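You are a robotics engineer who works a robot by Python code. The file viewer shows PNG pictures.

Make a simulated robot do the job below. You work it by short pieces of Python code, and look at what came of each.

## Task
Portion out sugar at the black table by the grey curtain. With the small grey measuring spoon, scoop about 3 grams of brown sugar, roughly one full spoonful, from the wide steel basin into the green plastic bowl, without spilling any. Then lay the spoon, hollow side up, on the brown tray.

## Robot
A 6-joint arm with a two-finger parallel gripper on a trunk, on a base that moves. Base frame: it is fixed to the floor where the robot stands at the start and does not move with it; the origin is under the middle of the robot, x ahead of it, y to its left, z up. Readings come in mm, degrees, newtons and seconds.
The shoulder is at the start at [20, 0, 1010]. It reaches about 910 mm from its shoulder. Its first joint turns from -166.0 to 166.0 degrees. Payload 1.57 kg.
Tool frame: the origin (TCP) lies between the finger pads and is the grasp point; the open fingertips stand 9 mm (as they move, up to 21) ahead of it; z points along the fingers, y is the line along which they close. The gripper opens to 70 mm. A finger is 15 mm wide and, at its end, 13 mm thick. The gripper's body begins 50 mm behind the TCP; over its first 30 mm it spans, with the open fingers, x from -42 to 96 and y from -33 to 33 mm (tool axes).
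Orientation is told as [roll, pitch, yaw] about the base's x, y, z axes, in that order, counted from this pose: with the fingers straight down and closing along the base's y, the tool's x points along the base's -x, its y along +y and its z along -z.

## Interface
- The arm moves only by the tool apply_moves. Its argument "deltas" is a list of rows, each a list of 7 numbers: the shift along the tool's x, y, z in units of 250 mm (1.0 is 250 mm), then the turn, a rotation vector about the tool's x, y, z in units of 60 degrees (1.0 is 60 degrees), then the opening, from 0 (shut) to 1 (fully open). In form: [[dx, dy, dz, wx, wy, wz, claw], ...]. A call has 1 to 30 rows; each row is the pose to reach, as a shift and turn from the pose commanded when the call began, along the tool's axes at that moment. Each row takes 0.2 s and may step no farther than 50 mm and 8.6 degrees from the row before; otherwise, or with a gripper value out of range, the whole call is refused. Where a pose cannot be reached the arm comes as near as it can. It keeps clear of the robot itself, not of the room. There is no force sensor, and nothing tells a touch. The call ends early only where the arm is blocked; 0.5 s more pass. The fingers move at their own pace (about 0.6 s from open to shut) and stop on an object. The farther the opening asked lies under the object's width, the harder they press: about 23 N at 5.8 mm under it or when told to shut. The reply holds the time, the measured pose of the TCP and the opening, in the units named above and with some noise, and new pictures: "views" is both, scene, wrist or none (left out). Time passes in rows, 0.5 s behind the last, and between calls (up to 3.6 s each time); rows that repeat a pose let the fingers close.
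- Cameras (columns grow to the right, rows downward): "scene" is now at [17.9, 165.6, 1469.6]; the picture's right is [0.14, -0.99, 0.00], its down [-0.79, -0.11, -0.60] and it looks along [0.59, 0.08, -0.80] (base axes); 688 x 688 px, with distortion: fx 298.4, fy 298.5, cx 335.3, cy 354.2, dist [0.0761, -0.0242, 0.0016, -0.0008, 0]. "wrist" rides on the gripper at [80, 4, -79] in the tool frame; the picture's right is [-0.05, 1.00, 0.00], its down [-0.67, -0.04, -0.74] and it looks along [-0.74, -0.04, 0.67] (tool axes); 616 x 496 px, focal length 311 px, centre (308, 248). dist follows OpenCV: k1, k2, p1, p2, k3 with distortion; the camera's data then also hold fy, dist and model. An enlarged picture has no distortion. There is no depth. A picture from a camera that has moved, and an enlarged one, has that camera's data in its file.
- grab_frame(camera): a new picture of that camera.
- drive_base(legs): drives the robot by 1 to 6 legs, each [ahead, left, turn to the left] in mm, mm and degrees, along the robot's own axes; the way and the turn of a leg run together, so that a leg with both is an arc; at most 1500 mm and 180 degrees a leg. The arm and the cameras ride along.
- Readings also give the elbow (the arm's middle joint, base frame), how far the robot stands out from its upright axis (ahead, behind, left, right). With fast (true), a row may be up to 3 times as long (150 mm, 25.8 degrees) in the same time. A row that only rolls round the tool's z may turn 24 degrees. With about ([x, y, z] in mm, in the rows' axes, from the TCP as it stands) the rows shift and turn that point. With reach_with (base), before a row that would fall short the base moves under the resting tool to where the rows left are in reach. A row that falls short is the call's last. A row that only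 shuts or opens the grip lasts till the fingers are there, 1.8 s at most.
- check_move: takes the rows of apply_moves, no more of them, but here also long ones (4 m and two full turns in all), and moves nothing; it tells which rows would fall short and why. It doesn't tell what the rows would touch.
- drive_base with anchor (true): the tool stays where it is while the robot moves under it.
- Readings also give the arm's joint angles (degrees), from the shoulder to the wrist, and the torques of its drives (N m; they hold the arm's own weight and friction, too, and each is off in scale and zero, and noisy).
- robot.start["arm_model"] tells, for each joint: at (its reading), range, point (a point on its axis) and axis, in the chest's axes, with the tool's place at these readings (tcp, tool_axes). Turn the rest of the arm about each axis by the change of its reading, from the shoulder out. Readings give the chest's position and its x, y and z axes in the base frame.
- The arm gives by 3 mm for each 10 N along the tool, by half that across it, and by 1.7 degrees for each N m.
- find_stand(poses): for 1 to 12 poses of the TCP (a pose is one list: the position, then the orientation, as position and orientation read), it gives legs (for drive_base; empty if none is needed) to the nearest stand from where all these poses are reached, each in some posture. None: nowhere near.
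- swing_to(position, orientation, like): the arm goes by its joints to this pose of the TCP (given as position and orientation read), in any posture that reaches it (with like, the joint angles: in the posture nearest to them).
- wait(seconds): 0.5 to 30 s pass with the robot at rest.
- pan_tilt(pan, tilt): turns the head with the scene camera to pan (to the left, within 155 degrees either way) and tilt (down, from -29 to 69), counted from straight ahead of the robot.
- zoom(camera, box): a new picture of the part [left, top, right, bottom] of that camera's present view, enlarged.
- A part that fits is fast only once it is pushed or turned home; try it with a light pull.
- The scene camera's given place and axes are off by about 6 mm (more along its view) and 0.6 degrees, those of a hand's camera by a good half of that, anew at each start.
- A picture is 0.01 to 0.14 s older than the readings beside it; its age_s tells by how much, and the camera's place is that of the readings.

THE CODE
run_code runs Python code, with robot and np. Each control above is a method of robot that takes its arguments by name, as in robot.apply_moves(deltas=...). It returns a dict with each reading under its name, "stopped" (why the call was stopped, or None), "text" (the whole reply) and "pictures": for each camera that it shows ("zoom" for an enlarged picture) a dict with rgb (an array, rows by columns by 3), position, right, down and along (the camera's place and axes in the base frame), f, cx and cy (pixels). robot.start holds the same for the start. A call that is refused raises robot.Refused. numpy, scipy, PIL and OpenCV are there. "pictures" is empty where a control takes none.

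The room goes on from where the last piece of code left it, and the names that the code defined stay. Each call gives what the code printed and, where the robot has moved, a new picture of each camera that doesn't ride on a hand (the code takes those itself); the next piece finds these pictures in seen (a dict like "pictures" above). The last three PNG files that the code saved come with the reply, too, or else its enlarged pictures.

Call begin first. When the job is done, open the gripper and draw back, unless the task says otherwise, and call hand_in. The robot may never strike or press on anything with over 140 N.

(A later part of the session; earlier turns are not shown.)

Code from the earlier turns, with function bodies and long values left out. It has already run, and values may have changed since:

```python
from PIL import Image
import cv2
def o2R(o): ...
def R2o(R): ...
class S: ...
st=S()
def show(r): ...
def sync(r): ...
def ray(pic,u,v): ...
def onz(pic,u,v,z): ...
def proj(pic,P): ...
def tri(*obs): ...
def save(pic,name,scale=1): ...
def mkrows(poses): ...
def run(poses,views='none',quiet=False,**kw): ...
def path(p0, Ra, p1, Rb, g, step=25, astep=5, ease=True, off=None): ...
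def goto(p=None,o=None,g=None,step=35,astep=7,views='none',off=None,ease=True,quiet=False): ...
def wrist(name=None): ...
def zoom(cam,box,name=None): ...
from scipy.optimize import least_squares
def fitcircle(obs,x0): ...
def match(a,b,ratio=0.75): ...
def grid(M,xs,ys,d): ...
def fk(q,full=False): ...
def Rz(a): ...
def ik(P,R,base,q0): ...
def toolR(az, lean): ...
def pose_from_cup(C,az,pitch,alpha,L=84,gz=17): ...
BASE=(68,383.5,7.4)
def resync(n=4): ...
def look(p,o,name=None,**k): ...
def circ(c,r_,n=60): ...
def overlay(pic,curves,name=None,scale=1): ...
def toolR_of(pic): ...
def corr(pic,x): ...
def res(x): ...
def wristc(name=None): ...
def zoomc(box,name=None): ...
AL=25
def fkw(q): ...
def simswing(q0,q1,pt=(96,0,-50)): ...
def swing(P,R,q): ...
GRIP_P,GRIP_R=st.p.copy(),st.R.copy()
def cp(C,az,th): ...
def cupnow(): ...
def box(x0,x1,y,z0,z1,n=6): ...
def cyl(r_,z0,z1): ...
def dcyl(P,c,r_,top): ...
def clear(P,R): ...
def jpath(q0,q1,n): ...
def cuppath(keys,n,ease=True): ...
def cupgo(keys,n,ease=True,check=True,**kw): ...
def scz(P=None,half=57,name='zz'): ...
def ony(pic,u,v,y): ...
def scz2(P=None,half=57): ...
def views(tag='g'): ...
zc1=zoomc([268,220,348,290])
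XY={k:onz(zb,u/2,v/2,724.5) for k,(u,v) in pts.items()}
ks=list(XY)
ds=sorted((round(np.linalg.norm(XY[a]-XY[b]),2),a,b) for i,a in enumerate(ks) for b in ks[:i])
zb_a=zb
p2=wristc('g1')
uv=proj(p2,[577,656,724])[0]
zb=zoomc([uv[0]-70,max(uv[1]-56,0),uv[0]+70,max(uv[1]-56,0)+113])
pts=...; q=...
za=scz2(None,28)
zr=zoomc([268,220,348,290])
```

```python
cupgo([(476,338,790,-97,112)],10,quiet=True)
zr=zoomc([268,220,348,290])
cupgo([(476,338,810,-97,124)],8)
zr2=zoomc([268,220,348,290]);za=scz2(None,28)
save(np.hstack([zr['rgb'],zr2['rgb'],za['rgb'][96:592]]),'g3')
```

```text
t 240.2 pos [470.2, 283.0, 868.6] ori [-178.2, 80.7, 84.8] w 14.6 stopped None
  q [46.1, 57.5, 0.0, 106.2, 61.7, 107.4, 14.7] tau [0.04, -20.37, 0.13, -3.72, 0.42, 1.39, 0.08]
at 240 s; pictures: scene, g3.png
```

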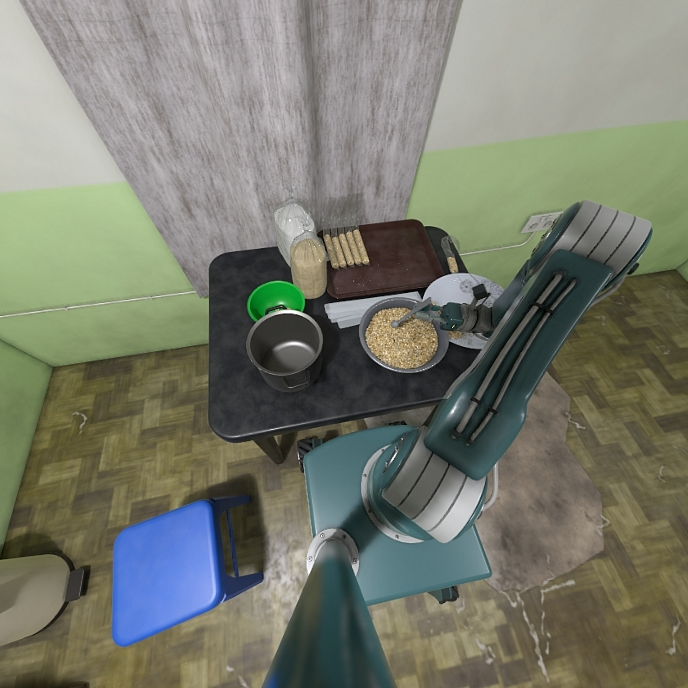

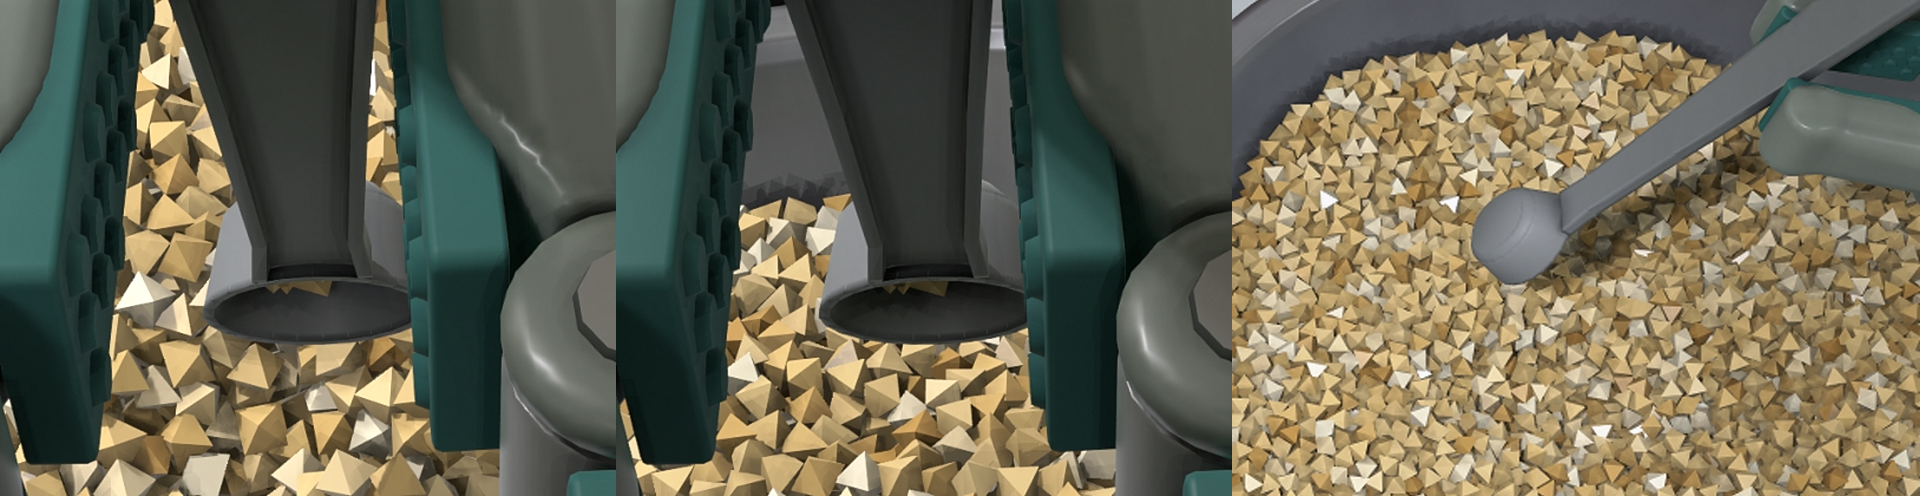

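```python
cupgo([(474,335,818,-97,126)],4,quiet=True)
def shake(vec,n,fast=False):
    k=st.key;ps=[]
    for i in range(n):
        ps+= [(*cp(k[:3]+np.array(vec),k[3],k[4]),st.g),(*cp(k[:3]-np.array(vec),k[3],k[4]),st.g)]
    ps+=[(*cp(k[:3],k[3],k[4]),st.g)]*2
    return run(ps,**({'fast':True} if fast else {}))
shake((0,0,11),4)
zr=zoomc([268,220,348,290])
shake((-1.5,-12,-8),4)
zr2=zoomc([268,220,348,290])
save(np.hstack([zr['rgb'],zr2['rgb']]),'g3')
```

```text
t 243.8 pos [467.7, 276.7, 872.6] ori [-178.8, 78.7, 84.2] w 14.6 stopped None
  q [46.8, 57.8, 0.0, 105.9, 61.5, 109.4, 14.7] tau [0.18, -21.11, 0.07, -3.82, 0.23, 1.35, 0.09]
t 246.0 pos [468.0, 278.1, 873.7] ori [-178.8, 78.7, 84.2] w 14.6 stopped None
  q [46.7, 57.6, 0.0, 106.0, 61.7, 109.5, 14.9] tau [-0.53, -21.35, -0.11, -3.42, 0.29, 1.21, 0.05]
at 246 s; pictures: scene, g3.png
```

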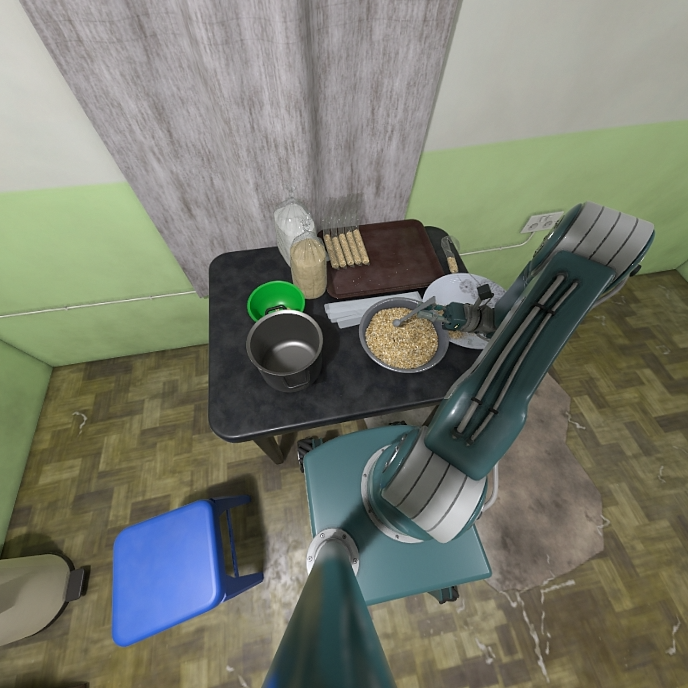

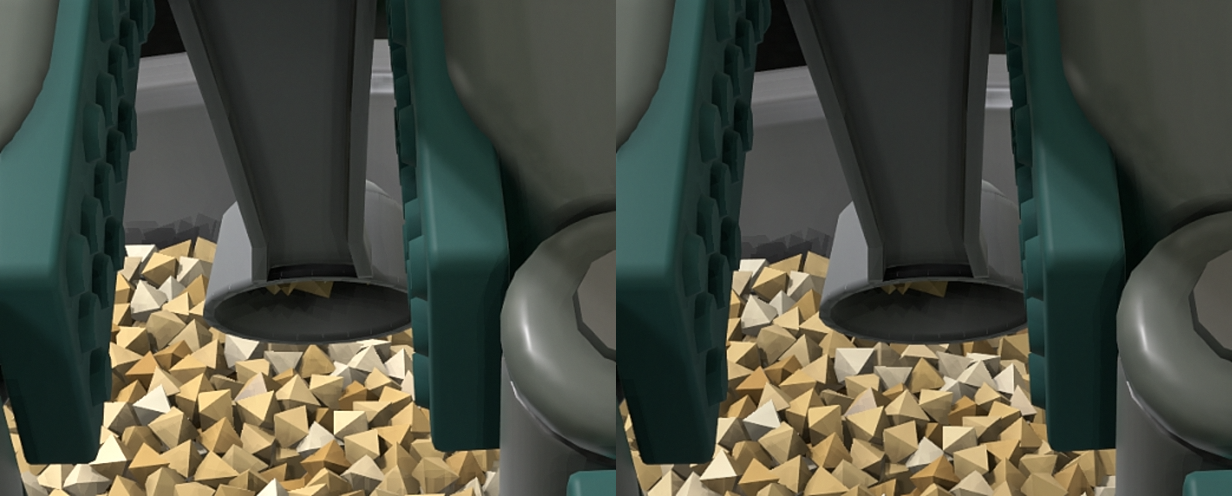

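```python
q=np.array(st.last['joint angles'])
for C,az,th in [((474,330,835),-110,126),((474,325,840),-125,128),((474,320,845),-130,140),((474,315,860),-130,150),((474,315,875),-132,160)]:
    P,R=cp(C,az,th);q,e,pts=ik(P,R,BASE,q);print(th,q.round(),round(e,1),'wr',pts[5].round(),'el',pts[3].round(),clear(P,R))
q=np.array(st.last['joint angles'])
for C,az,th in [((474,325,840),-115,135),((474,315,860),-118,145),((474,315,880),-120,155)]:
    P,R=cp(C,az,th);q,e,pts=ik(P,R,BASE,q);print(th,q.round(),round(e,1),'wr',pts[5].round(),'el',pts[3].round(),clear(P,R))
```

```text
126 [ 51.  53.   0. 116.  69. 105.  11.] 0.0 wr [391. 101. 856.] el [ 314.  173. 1200.] {}
128 [ 54.  51.   0. 126.  79. 103.   3.] 0.0 wr [334. 125. 853.] el [ 297.  164. 1209.] {}
140 [ 55.  59.   0. 125.  81. 114.  -4.] 0.0 wr [319. 135. 807.] el [ 310.  144. 1166.] {'basin': (25, 'body')}
150 [ 56.  59.   0. 125.  79. 115.  -4.] 32.6 wr [312. 128. 805.] el [ 303.  137. 1165.] {'basin': (14, 'body')}
160 [ 58.  59.   0. 127.  79. 115.  -6.] 66.8 wr [299. 131. 804.] el [ 298.  132. 1164.] {'basin': (1, 'body')}
135 [ 52.  57.   0. 117.  72. 112.   6.] 0.0 wr [371. 104. 823.] el [ 318.  157. 1175.] {'basin': (31, 'body')}
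145 [ 54.  58.   0. 118.  74. 115.   5.] 22.0 wr [353. 102. 817.] el [ 310.  147. 1172.] {'basin': (27, 'body')}
155 [ 55.  57.   0. 121.  76. 115.   4.] 55.1 wr [337. 109. 820.] el [ 304.  145. 1176.] {'basin': (17, 'body')}
at 246 s; pictures: none, as the robot has not moved
```

```python
cupgo([(474,335,810,-97,90),(474,335,820,-97,50),(474,335,830,-97,28)],24,quiet=True)
za=scz2(None,20)
cupgo([(500,375,845,-97,15),(550,450,858,-96,4),(572,555,858,-96,4),(578,655,835,-97,2)],30)
pl=wristc()
save(za,'g1');save(pl['rgb'][30:280,140:460],'g2',4)
```

```text
t 259.3 pos [589.7, 733.8, 847.8] ori [-0.4, -23.3, -96.9] w 14.6 stopped None
  q [-31.9, 59.0, 0.0, 59.6, -15.9, 79.0, 141.8] tau [-0.17, -26.36, 0.09, -8.38, -0.4, 0.36, 0.11]
at 259 s; pictures: scene, g1.png, g2.png
```

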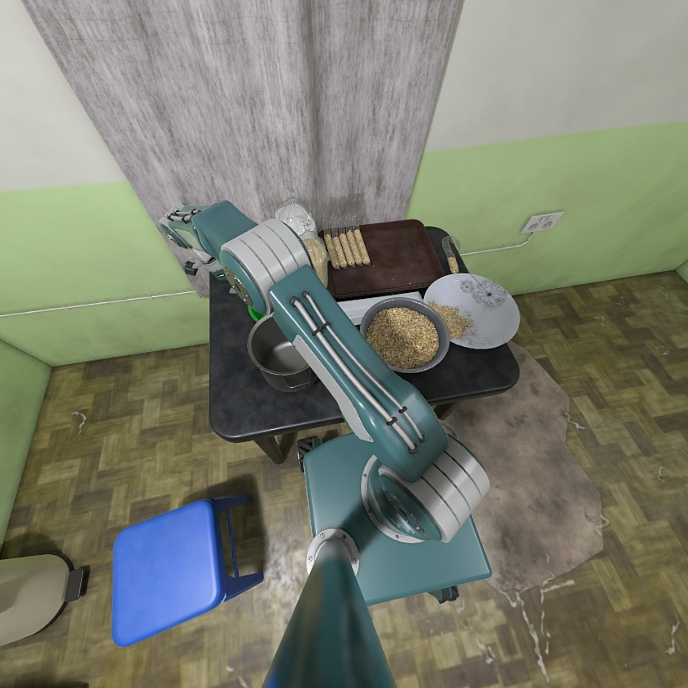

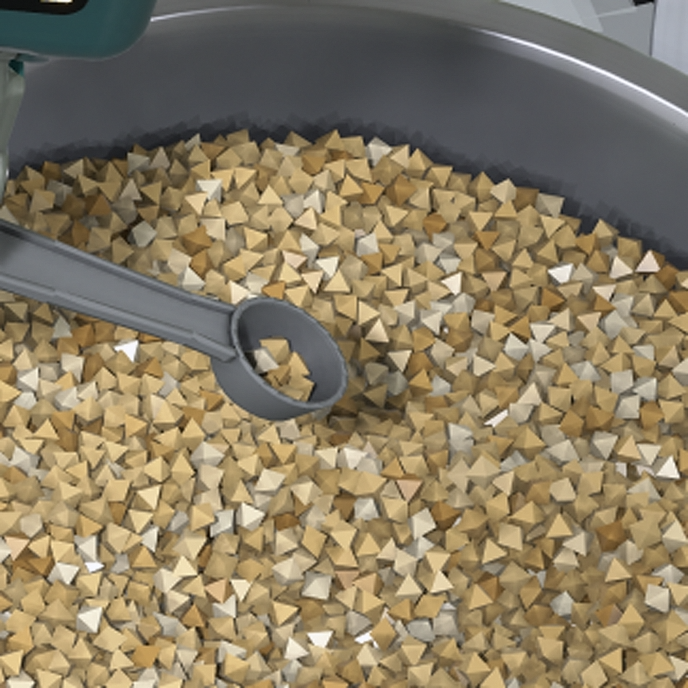

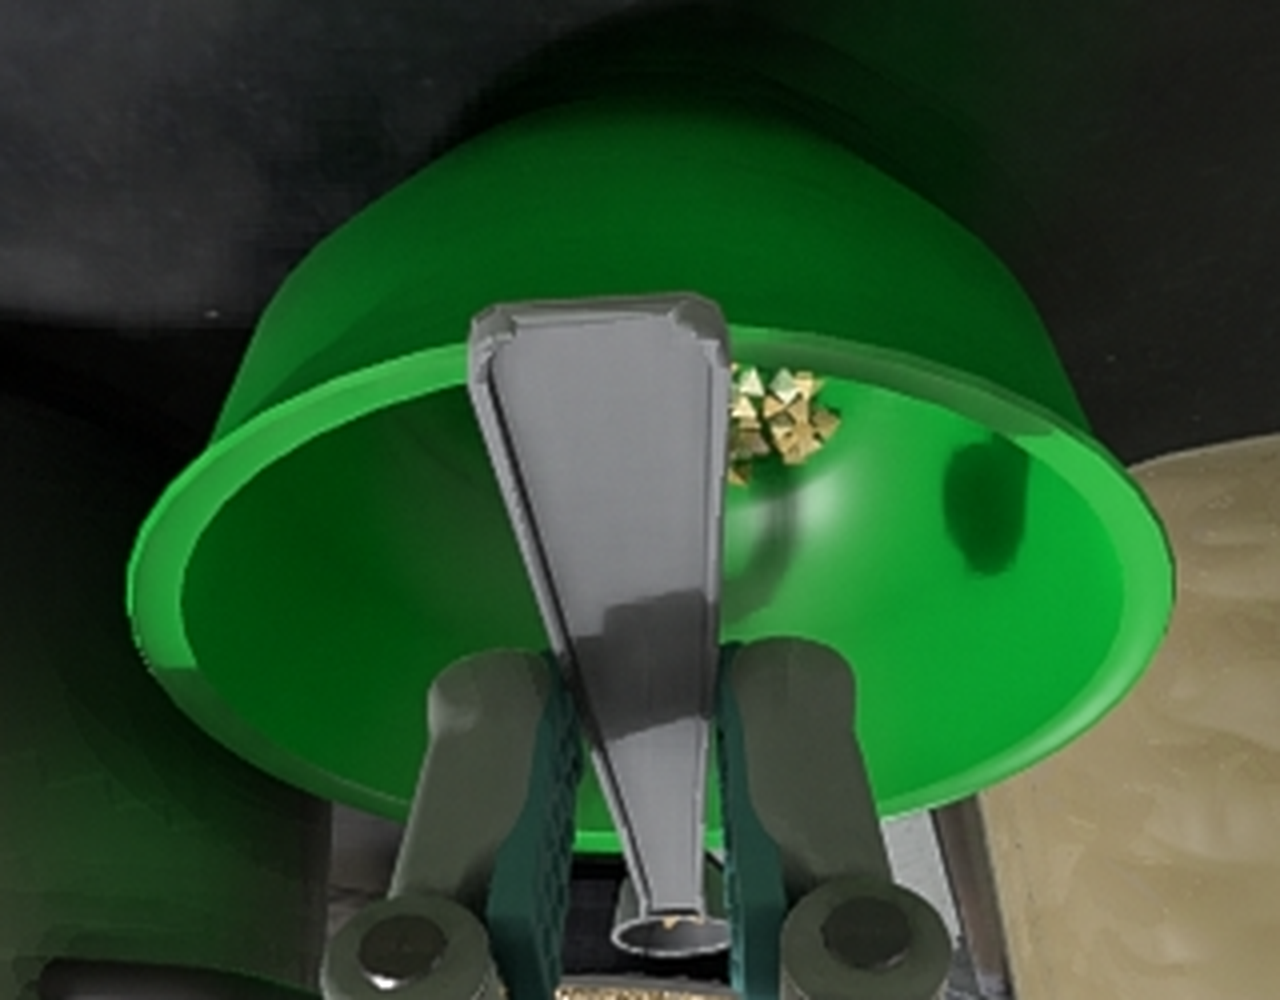

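```python
cv=lambda u,v:((u+.5)/4-.5+140,(v+.5)/4-.5+30)
rim=[cv(*p_) for p_ in [(127,590),(1177,580),(212,444),(350,370),(1090,434),(900,350),(250,745),(1050,745),(650,855),(400,810),(900,812)]]
for z in (784,788,792):
    X=np.array([onz(pl,u,v,z) for u,v in rim]);s=least_squares(lambda x:np.hypot(X[:,0]-x[0],X[:,1]-x[1])-x[2],[577,656,80]);print(z,s.x.round(1),np.std(s.fun).round(2))
    if z==788: cc=s.x
inner=[cv(*p_) for p_ in [(181,590),(1126,590),(300,440),(1020,438),(280,735),(1020,735),(650,830)]]
print('inner',[round(np.hypot(*(onz(pl,u,v,788)[:2]-cc[:2])),1) for u,v in inner])
sil=[cv(*p_) for p_ in [(212,440),(240,370),(270,305),(318,247),(400,190),(470,145),(560,105),(640,93),(740,108),(830,145),(920,200),(1005,265),(1045,335),(1090,430)]]
for z in range(720,790,4):
    rr=[np.hypot(*(onz(pl,u,v,z)[:2]-cc[:2])) for u,v in sil];print(z,round(min(rr[:7]),1),round(min(rr[7:]),1),np.argmin(rr))
print('ring',[onz(zb,u/2,v/2,735).round() for u,v in ((30,380),(130,90),(1180,380))],onz(zb_a,600/2,957/2,735).round())
print('grain',tri((zb_a,1061/2,496/2),(zb,992/2,703/2),(pl,*cv(818,425))),tri((zb_a,948/2,329/2),(zb,896/2,583/2),(pl,*cv(784,385))))
```

```text
784 [575.6 647.8  83.9] 2.38
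788 [576.9 655.4  80.5] 2.29
792 [578.3 663.1  77.1] 2.19
inner [np.float64(73.9), np.float64(73.4), np.float64(75.1), np.float64(75.5), np.float64(70.5), np.float64(69.9), np.float64(70.0)]
720 50.5 50.1 9
724 53.2 52.7 9
728 55.9 55.5 9
732 58.4 58.3 9
736 60.8 60.8 10
740 63.3 63.1 10
744 65.9 65.6 10
748 68.6 67.8 12
752 69.8 68.7 12
756 70.4 69.9 12
760 71.5 71.5 12
764 72.3 71.9 13
768 72.8 72.5 13
772 73.8 73.5 13
776 75.1 74.9 13
780 76.8 76.7 13
784 78.9 78.8 13
788 81.3 81.3 13
ring [array([532., 676., 735.]), array([547., 693., 735.]), array([625., 660., 735.])] [567. 612. 735.]
grain (array([606.1, 633.5, 724.4]), [0.5, 1.2, 0.8]) (array([599.4, 644.9, 723.3]), [0.8, 0.6, 0.3])
at 259 s; pictures: none, as the robot has not moved
```

```python
print('pile',onz(zb_a,690/2,530/2,725).round(),'clear',onz(zb,600/2,350/2,724).round(),onz(zb,565/2,540/2,724).round())
def lipkey(L,az,th):
    s=toolR(az,AL-th)@np.array([-np.cos(np.radians(AL)),0,np.sin(np.radians(AL))])
    return (*(np.array(L,float)-12*s),az,th)
for L,th in (((579,662,722),78),((578,620,723),76),((578,600,738),55),((578,590,760),30),((578,595,785),15)):
    k=lipkey(L,-93,th);print(np.round(k),clear(*cp(k[:3],k[3],k[4])))
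cupgo([(580,660,805,-96,25),(580,662,780,-94,55),lipkey((579,662,745),-93,78)],24,quiet=True)
cupgo([lipkey((579,662,730),-93,78)],6)
p2=wristc('g1');zr=zoomc([248,200,368,320],'g2')
```

```text
pile [579. 637. 725.] clear [577. 667. 724.] [571. 653. 724.]
[579. 664. 734. -93.  78.] {'pot': (26, 'body'), 'hnd': (9, 'fing'), 'bag': (7, 'wrist'), 'bowl': (1, 'fing')}
[578. 623. 735. -93.  76.] {'pot': (34, 'body'), 'hnd': (12, 'fing'), 'bag': (16, 'body'), 'bowl': (1, 'fing')}
[578. 607. 748. -93.  55.] {'pot': (37, 'body'), 'hnd': (11, 'fing'), 'bag': (4, 'wrist'), 'bowl': (3, 'fing')}
[579. 600. 766. -93.  30.] {'hnd': (12, 'fing'), 'bag': (34, 'wrist'), 'bowl': (0, 'fing')}
[579. 607. 788. -93.  15.] {'hnd': (21, 'fing'), 'bowl': (4, 'fing')}
t 266.5 pos [579.4, 670.8, 820.8] ori [-0.3, 52.8, -93.3] w 14.6 stopped None
  q [-7.7, 47.1, 0.0, 102.9, 83.4, 49.8, 38.7] tau [-0.41, -21.25, -0.09, -6.76, 0.55, 0.84, 0.04]
at 268 s; pictures: scene, g1.png, g2.png
```

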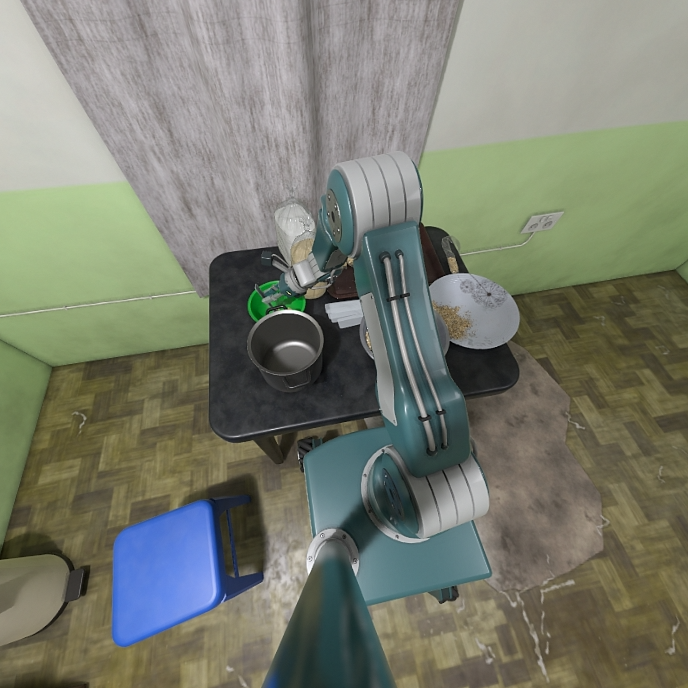

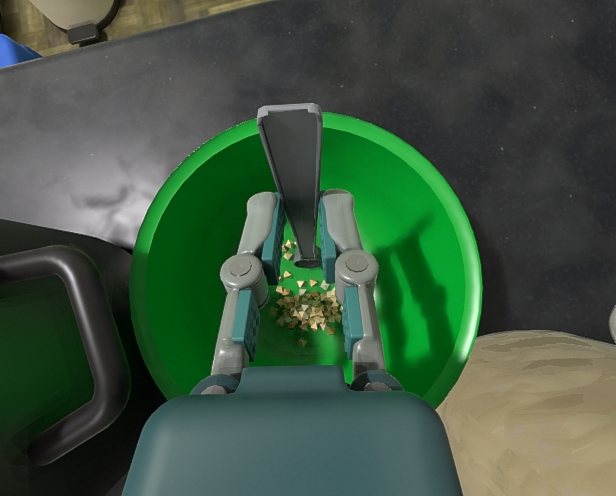

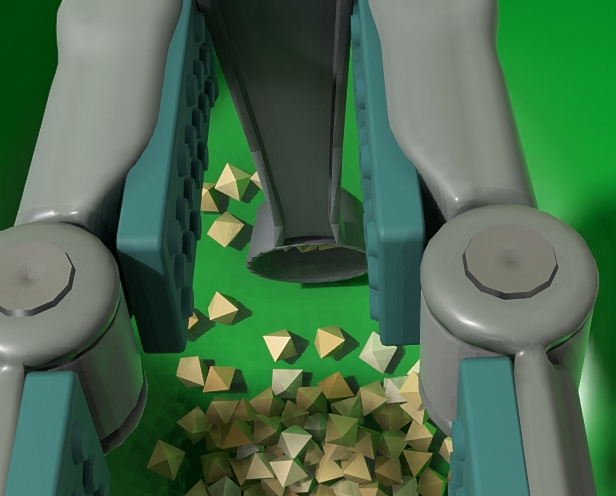

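```python
print('handle outer',[onz(p2,u,v,842).round() for u,v in ((100,272),(131,385))])
t0=None
for z in np.arange(727,716.5,-1.):
    k=lipkey((579,662,z),-93,78);r=run([(*cp(k[:3],k[3],k[4]),st.g)],quiet=True);st.key=np.array(k)
    r2=robot.wait(seconds=0.5);t=np.mean([r['joint torques'],r2['joint torques']],0).round(2)
    print(z,round(r['position'][2]-st.p[2],1),t)
    if t0 is None: t0=t
    if t[1]-t0[1]>1.3 or abs(t[5]-t0[5])>0.25: break
zr=zoomc([248,200,368,320],'g2')
```

```text
handle outer [array([520., 667., 842.]), array([528., 633., 842.])]
727.0 -1.2 [ -0.27 -21.34   0.08  -6.67   0.55   0.86   0.06]
726.0 -0.3 [ -0.12 -21.6    0.04  -6.4    0.52   0.88   0.07]
725.0 0.2 [  0.03 -19.43  -0.06  -5.66   0.3    0.42   0.02]
at 276 s; pictures: scene, g2.png
```

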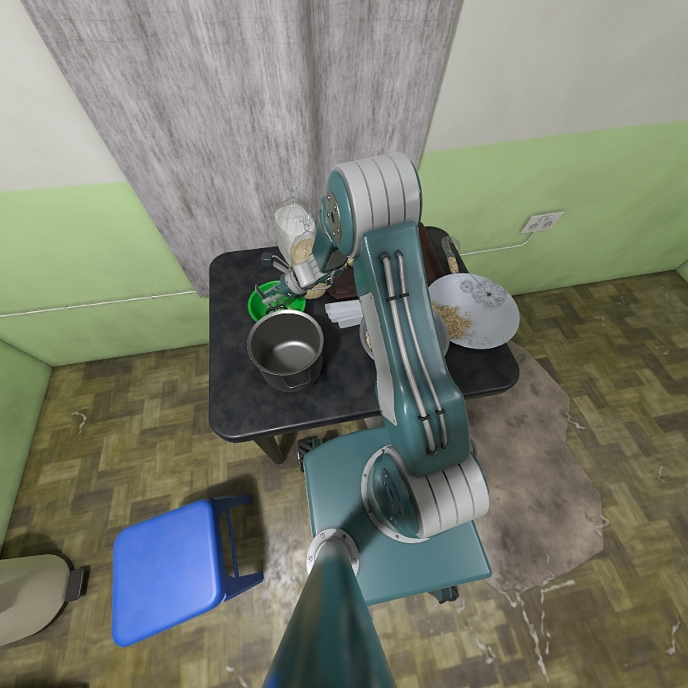

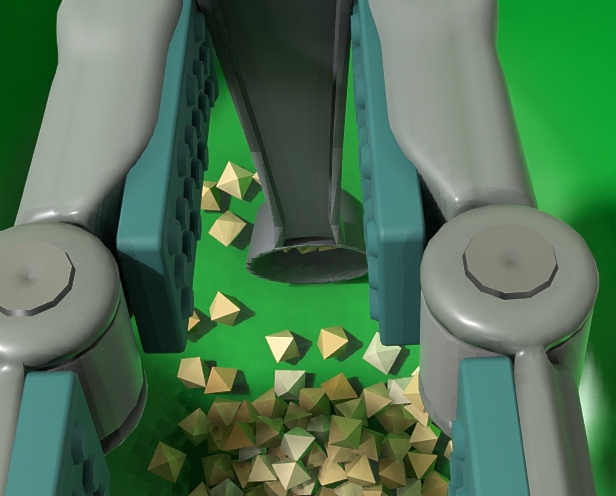

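```python
def lipgo(keys,n,az=-93,**k): return cupgo([lipkey(q_[:3],az,q_[3]) for q_ in keys],n,**k)
lipgo([(579,662,726.8,78)],1,quiet=True)
ims=[]
for y,n in ((640,8),(625,6),(616,5)):
    r=lipgo([(579-(662-y)*0.03,y,726.6,78)],n,quiet=True);print(y,round(r['position'][2]-st.p[2],1),r['joint torques'])
    ims.append(zoomc([248,215,368,335])['rgb'])
save(np.hstack(ims),'g2');p2=wristc('g1')
```

```text
640 -0.7 [-0.26, -20.9, -0.06, -6.52, 0.51, 0.94, 0.04]
625 -0.1 [-0.5, -21.33, 0.06, -6.0, 0.44, 0.79, 0.1]
616 -1.0 [-0.19, -21.29, -0.04, -5.9, 0.43, 0.8, 0.11]
at 288 s; pictures: scene, g2.png, g1.png
```

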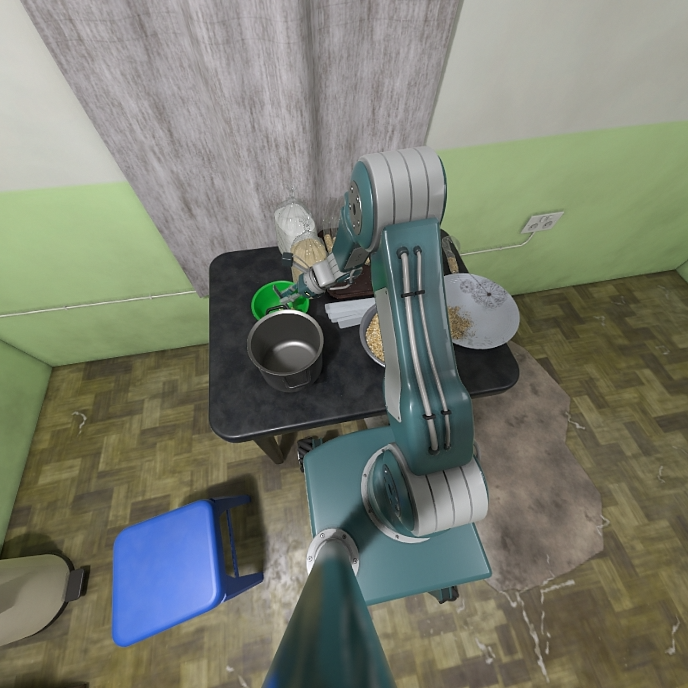

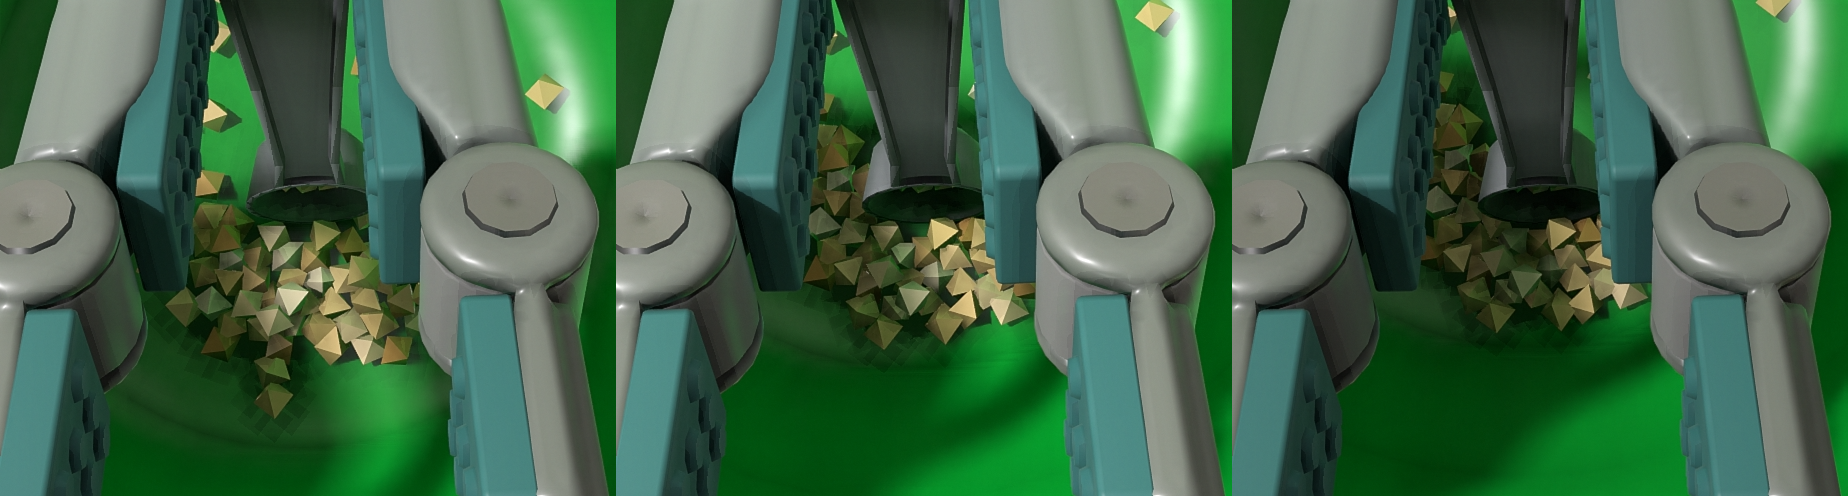

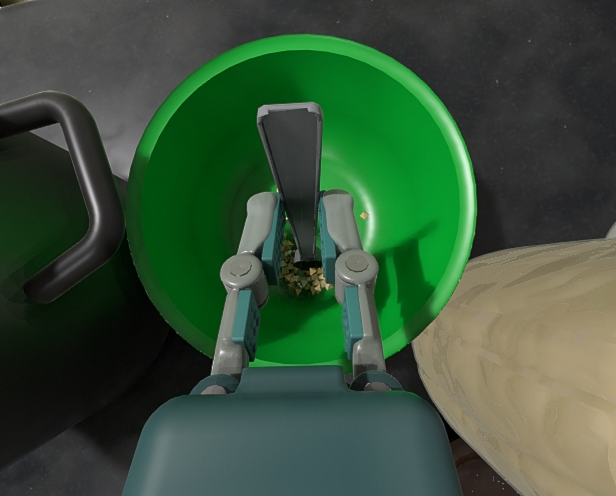

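```python
def bowlfit(pic,z=788,name=None):
    im=pic['rgb'].astype(int);m=((im[...,1]>im[...,0]+45)&(im[...,1]>im[...,2]+25)&(im[...,1]>70)).astype(np.uint8)
    cs,_=cv2.findContours(m,cv2.RETR_EXTERNAL,cv2.CHAIN_APPROX_NONE);c=np.vstack([c[:,0] for c in cs if cv2.contourArea(c)>500])
    h=cv2.convexHull(c)[:,0];h=h[(h[:,1]>2)&(h[:,1]<360)]
    X=np.array([onz(pic,u,v,z) for u,v in h])
    s=least_squares(lambda x:np.hypot(X[:,0]-x[0],X[:,1]-x[1])-x[2],[577,650,81],loss='cauchy',f_scale=0.5)
    return s.x.round(1),round(float(np.median(abs(s.fun))),2),len(h)
print(bowlfit(p2))
im=np.array(Image.open('g1.png'));print(onz(p2,307,270,726))
```

```text
(array([576. , 649.1,  81.3]), 0.14, 72)
[574.82440984 616.31846754 726.        ]
at 288 s; pictures: none, as the robot has not moved
```

```python
cy=649.;ims=[]
for rr,z,th,n in ((40,727.8,75,4),(46,730,70,4),(52,735,61,5)):
    r=lipgo([(577,cy-rr,z,th)],n,quiet=True);p2=wristc();print(rr,round(r['position'][2]-st.p[2],1),r['joint torques'],bowlfit(p2))
    ims.append(zoomc([248,215,368,335])['rgb'])
save(np.hstack(ims),'g2');save(p2,'g1')
```

```text
40 -0.7 [0.17, -20.43, 0.07, -6.36, 0.49, 0.88, 0.1] (array([576.9, 649.2,  80.9]), 0.1, 77)
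46 -1.2 [0.26, -21.29, 0.14, -6.3, 0.58, 0.67, 0.03] (array([577.1, 647.6,  80.3]), 0.07, 68)
52 0.4 [-0.27, -21.04, -0.04, -6.85, 0.46, 0.37, 0.04] (array([576.5, 648.9,  81.1]), 0.08, 75)
at 299 s; pictures: scene, g2.png, g1.png
```

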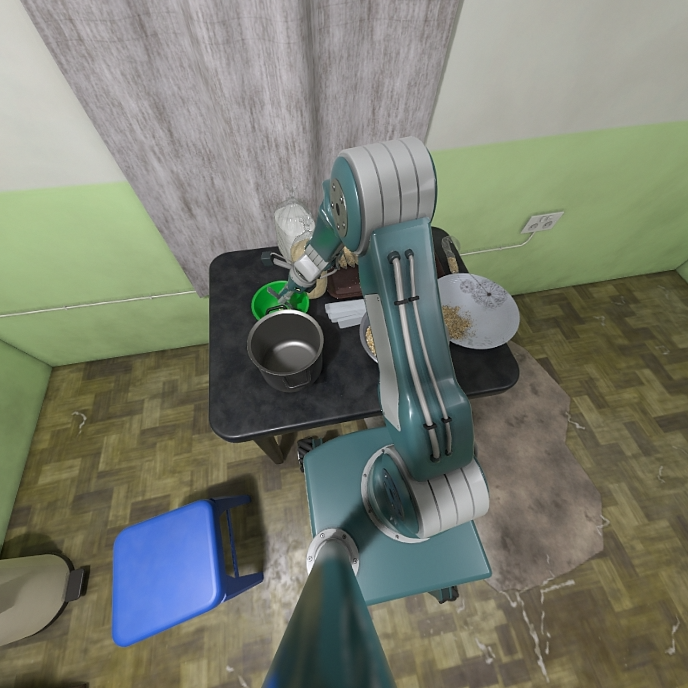

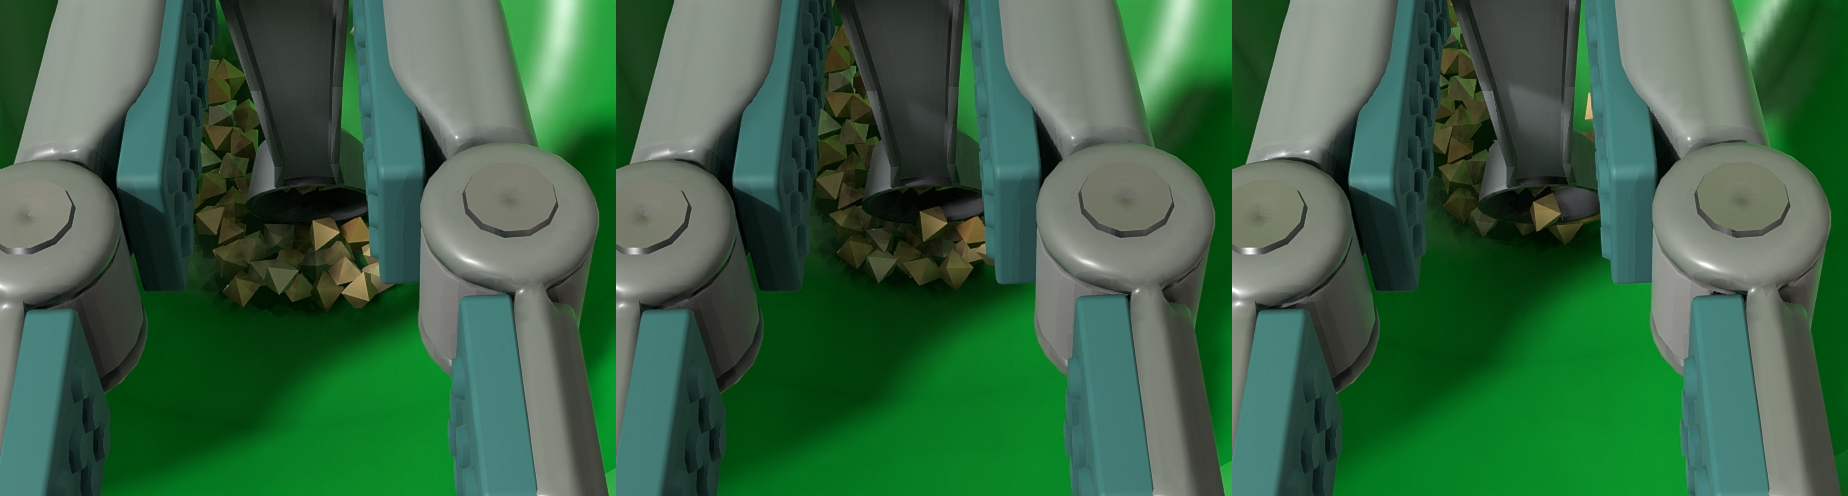

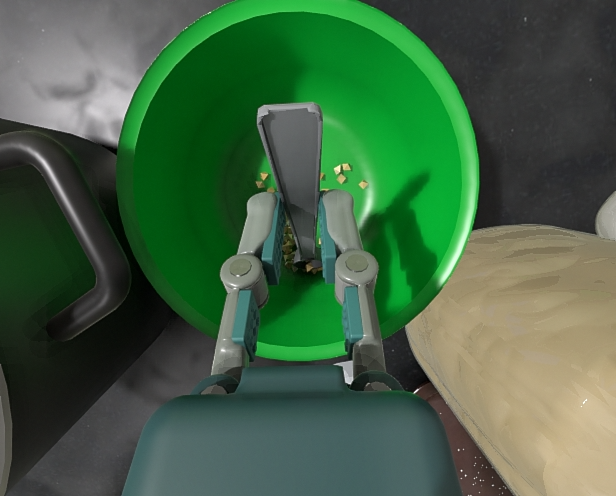

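```python
ims=[]
def relbowl():
    p=wristc();b=bowlfit(p);return p,b
for rr,z,th,n in ((55,735,58,3),(58,735.5,55,3),(61,738,50,3)):
    r=lipgo([(577,cy-rr,z,th)],n,quiet=True);p2,b=relbowl();print(rr,round(r['position'][2]-st.p[2],1),r['joint torques'],b)
    ims.append(zoomc([248,215,368,335])['rgb'])
save(np.hstack(ims),'g2');save(p2,'g1')
```

```text
55 -1.1 [-0.36, -21.49, -0.06, -6.71, 0.35, 0.3, 0.14] (array([576.9, 648.4,  80.9]), 0.16, 61)
58 -0.7 [-0.3, -20.41, -0.18, -6.87, 0.28, 0.35, 0.12] (array([575.6, 645.6,  81. ]), 0.14, 71)
61 -0.7 [-0.08, -20.87, -0.03, -6.94, 0.35, 0.03, 0.1] (array([577.2, 644.1,  81.3]), 0.13, 69)
at 309 s; pictures: scene, g2.png, g1.png
```

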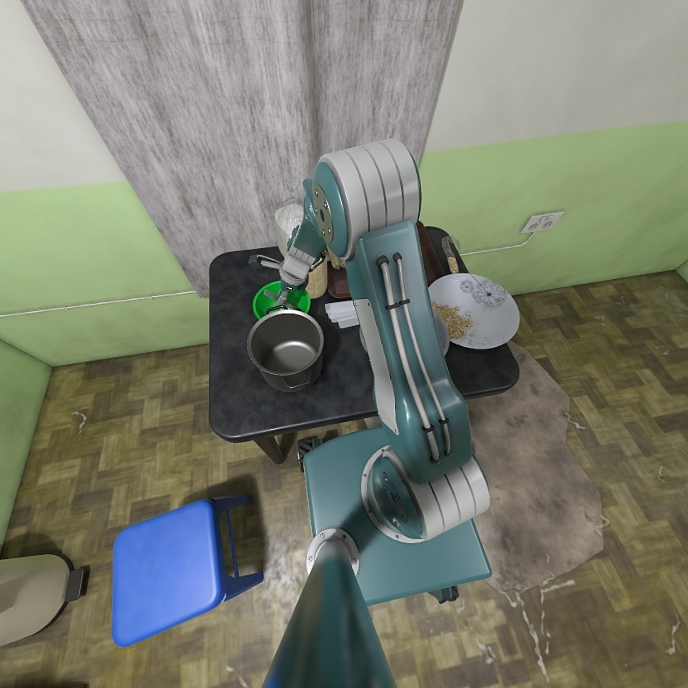

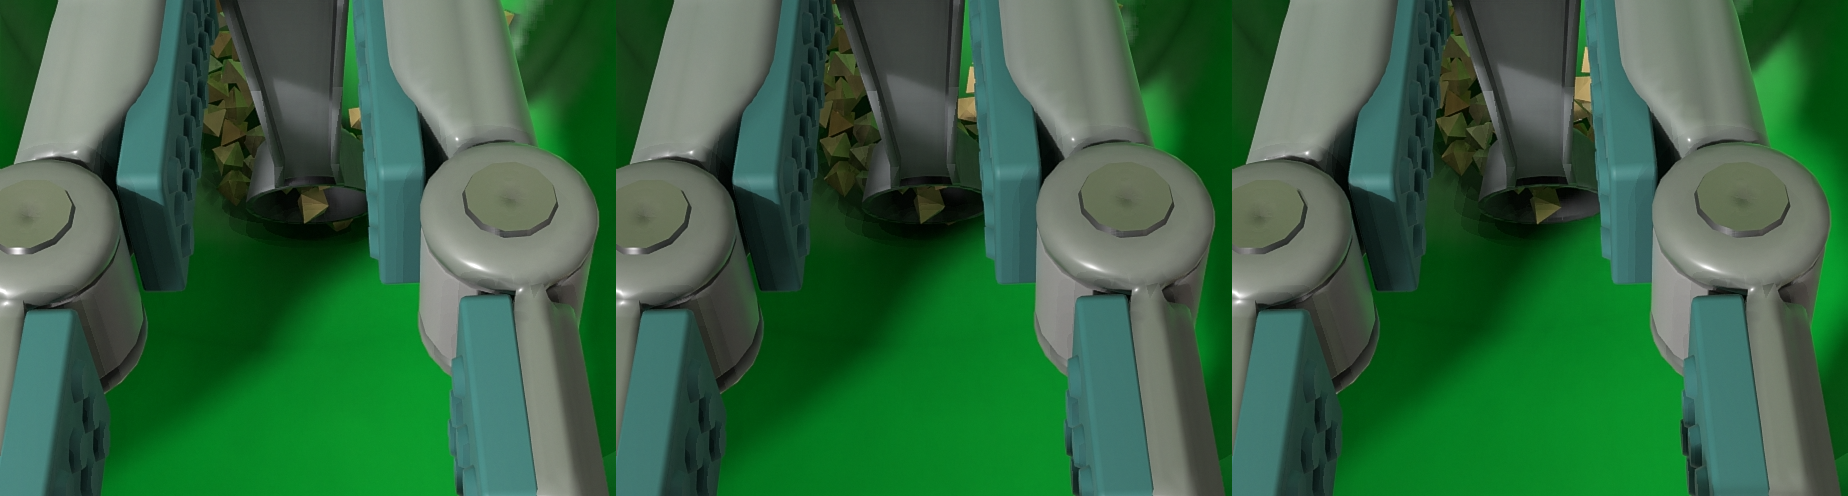

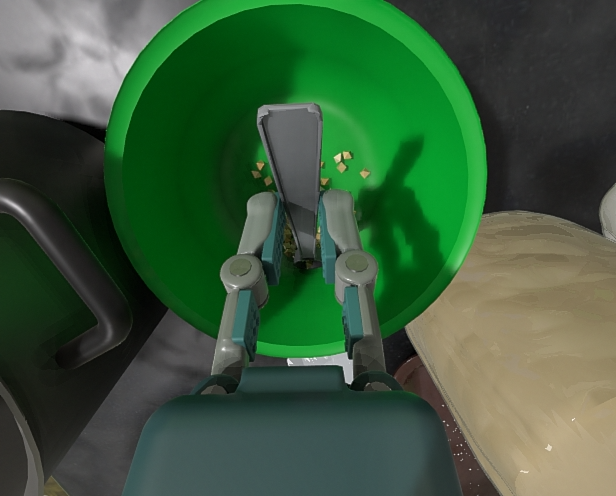

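```python
lipgo([(577,592,748,38),(578,610,790,28),(579,625,825,28)],14,quiet=True)
za=scz2(None,20)
def bowlview(c,name='g2'):
    cupgo([(c[0]-2,c[1]-60,858,-95,28),(c[0]-5,c[1]-86,862,-95,28)],12,quiet=True)
    p=wristc();uv=proj(p,[c[0],c[1]-8,724])[0]
    z=zoomc([uv[0]-75,0,uv[0]+75,120]);save(z,name,2);return p,z
p2,zb=bowlview((577,644));save(np.hstack([za['rgb'][96:592],p2['rgb']]),'g1')
```

```text
at 319 s; pictures: scene, g2.png, g1.png
```

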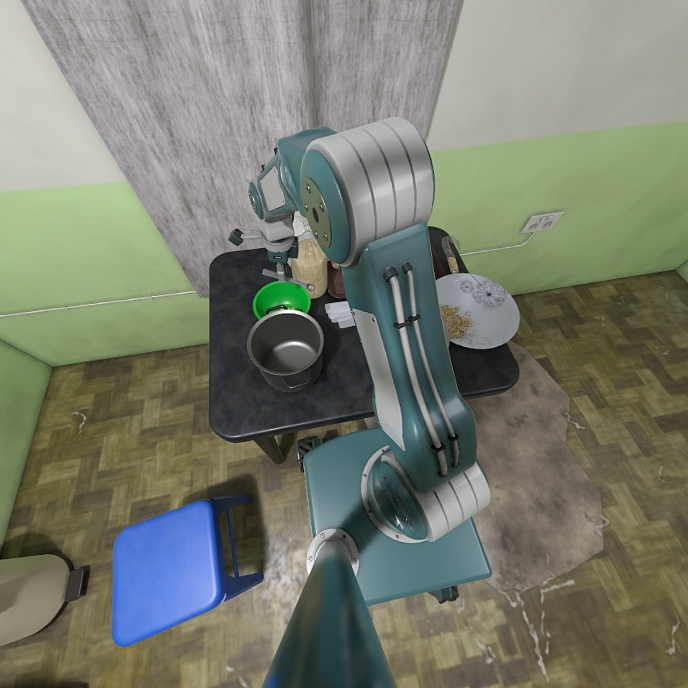

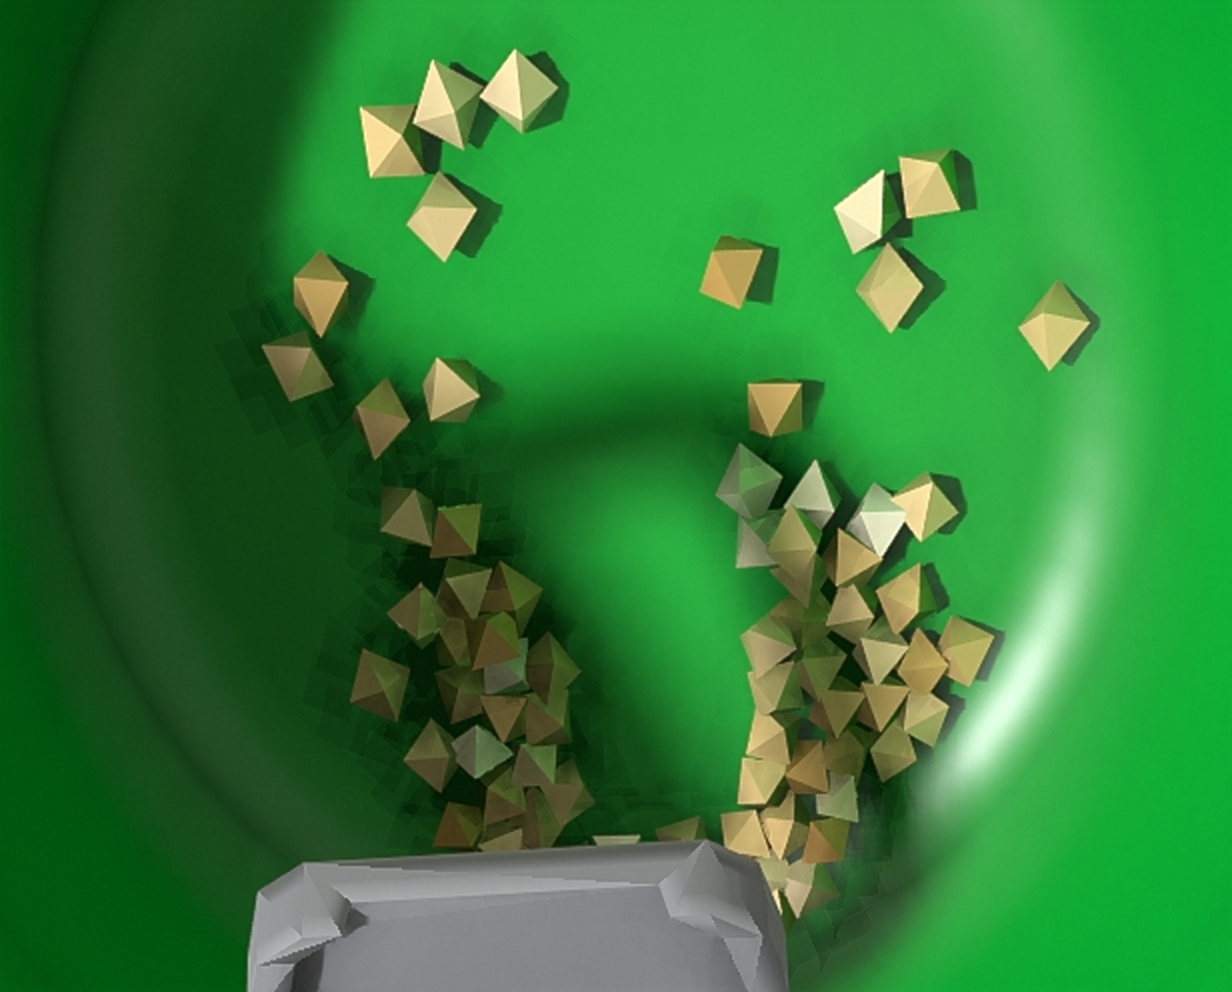

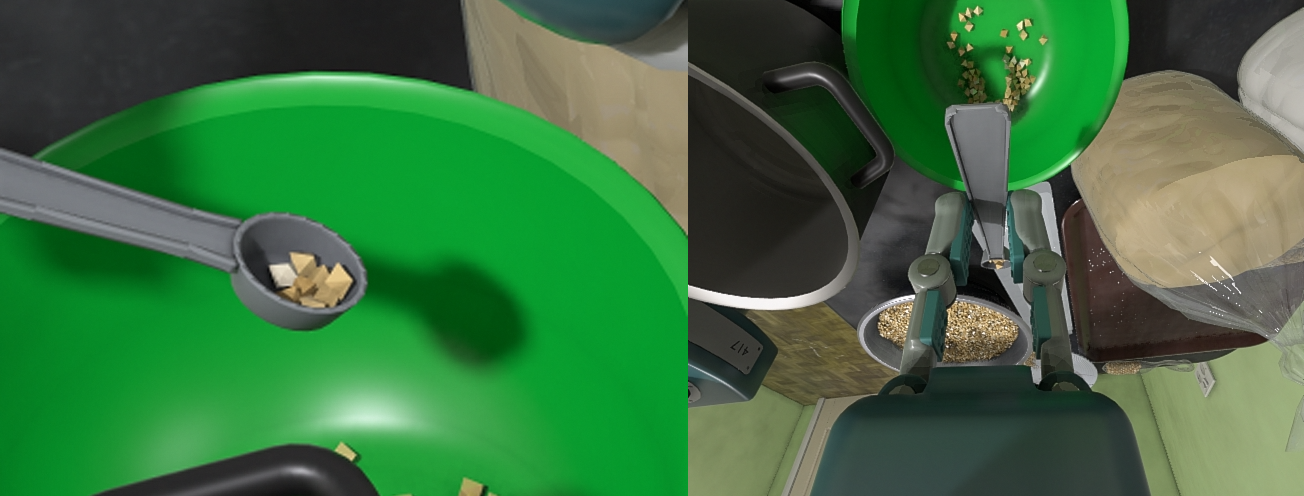

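```python
cupgo([(545,450,862,-97,22),(490,340,865,-97,20),(465,280,870,-100,20)],20,quiet=True)
r=goto([370,140,880.],toolR(-65,0),step=25,astep=5)
q1,e,_=ik(GRIP_P+[0,0,80],GRIP_R,BASE,[43,21.7,0,142.8,61,-13,-33]);print(q1,e)
ps=jpath(r['joint angles'],q1,20);ps[-1]=(GRIP_P+[0,0,80],GRIP_R,st.g)
c=robot.check_move(deltas=mkrows(ps));print(c['text'])
if 'every row' in c['text']:
    r=run(ps)
p2=wristc('g1')
```

```text
t 327.3 pos [370.0, 140.4, 878.2] ori [-0.2, 0.0, -65.0] w 14.6 stopped None
  q [48.2, 17.1, 0.0, 128.6, -0.3, 34.3, 24.5] tau [-0.1, -13.51, 0.1, -6.88, 0.07, 0.08, 0.04]
[ 42.89949439  21.93111788   0.         143.18527149  59.63449085
 -14.00981432 -31.74873904] 5.404767726858624e-12
every row is in reach
t 331.7 pos [365.7, 138.8, 822.5] ori [-0.2, -24.9, -64.8] w 14.6 stopped None
  q [42.9, 21.9, 0.0, 142.8, 61.5, -13.6, -33.8] tau [-0.48, -12.73, -0.12, -4.87, -0.11, -0.56, 0.09]
at 332 s; pictures: scene, g1.png
```

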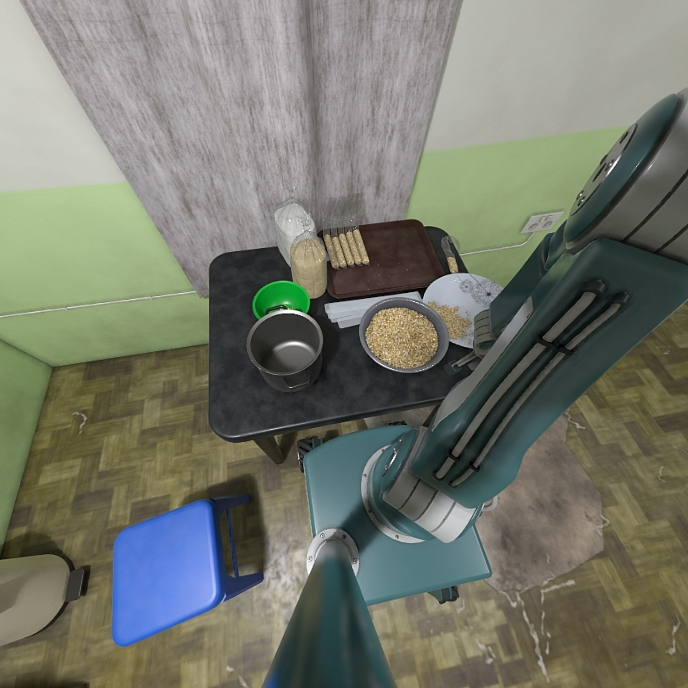

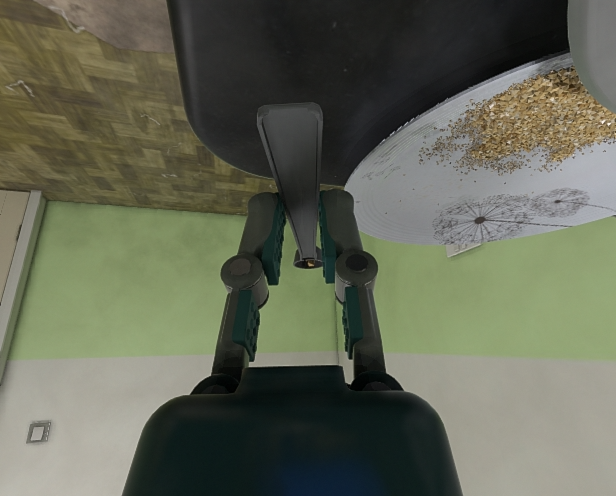

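```python
goto(GRIP_P+[0,0,12],GRIP_R,step=14,quiet=True)
goto(GRIP_P+[0,0,0.3],GRIP_R,step=4)
run([(st.p,st.R,0.27)],quiet=True);run([(st.p,st.R,0.42)],quiet=True)
p1=wristc()
r=goto(GRIP_P+[0,0,80],GRIP_R,step=12)
p2=wristc()
qv,e,_=ik([370,140,880.],toolR(-65,0),BASE,[49,20,0,130,0,30,23])
ps=jpath(r['joint angles'],qv,20);ps[-1]=(np.array([370,140,880.]),toolR(-65,0),st.g)
r=run(ps);assert r['joint angles'][5]>20
p3=wristc()
save(np.hstack([p1['rgb'],p2['rgb'],p3['rgb']]),'g1')
```

```text
t 335.1 pos [364.0, 139.2, 743.8] ori [-0.2, -24.7, -64.8] w 14.6 stopped None
  q [43.0, 37.4, 0.0, 140.6, 31.8, -23.0, -2.8] tau [0.18, -15.15, 0.01, -2.68, -0.08, -0.56, 0.12]
t 338.6 pos [364.5, 137.9, 823.1] ori [0.3, -24.9, -65.0] w 29.2 stopped None
  q [43.2, 21.7, 0.0, 143.0, 59.5, -13.5, -31.9] tau [-0.67, -12.53, 0.07, -4.34, -0.01, -0.59, 0.08]
t 343.0 pos [369.8, 138.6, 880.4] ori [-0.1, -0.1, -65.1] w 29.2 stopped None
  q [48.3, 16.9, 0.0, 128.5, -0.3, 34.5, 24.4] tau [-0.39, -13.27, 0.19, -6.5, -0.11, -0.08, 0.12]
at 343 s; pictures: scene, g1.png
```

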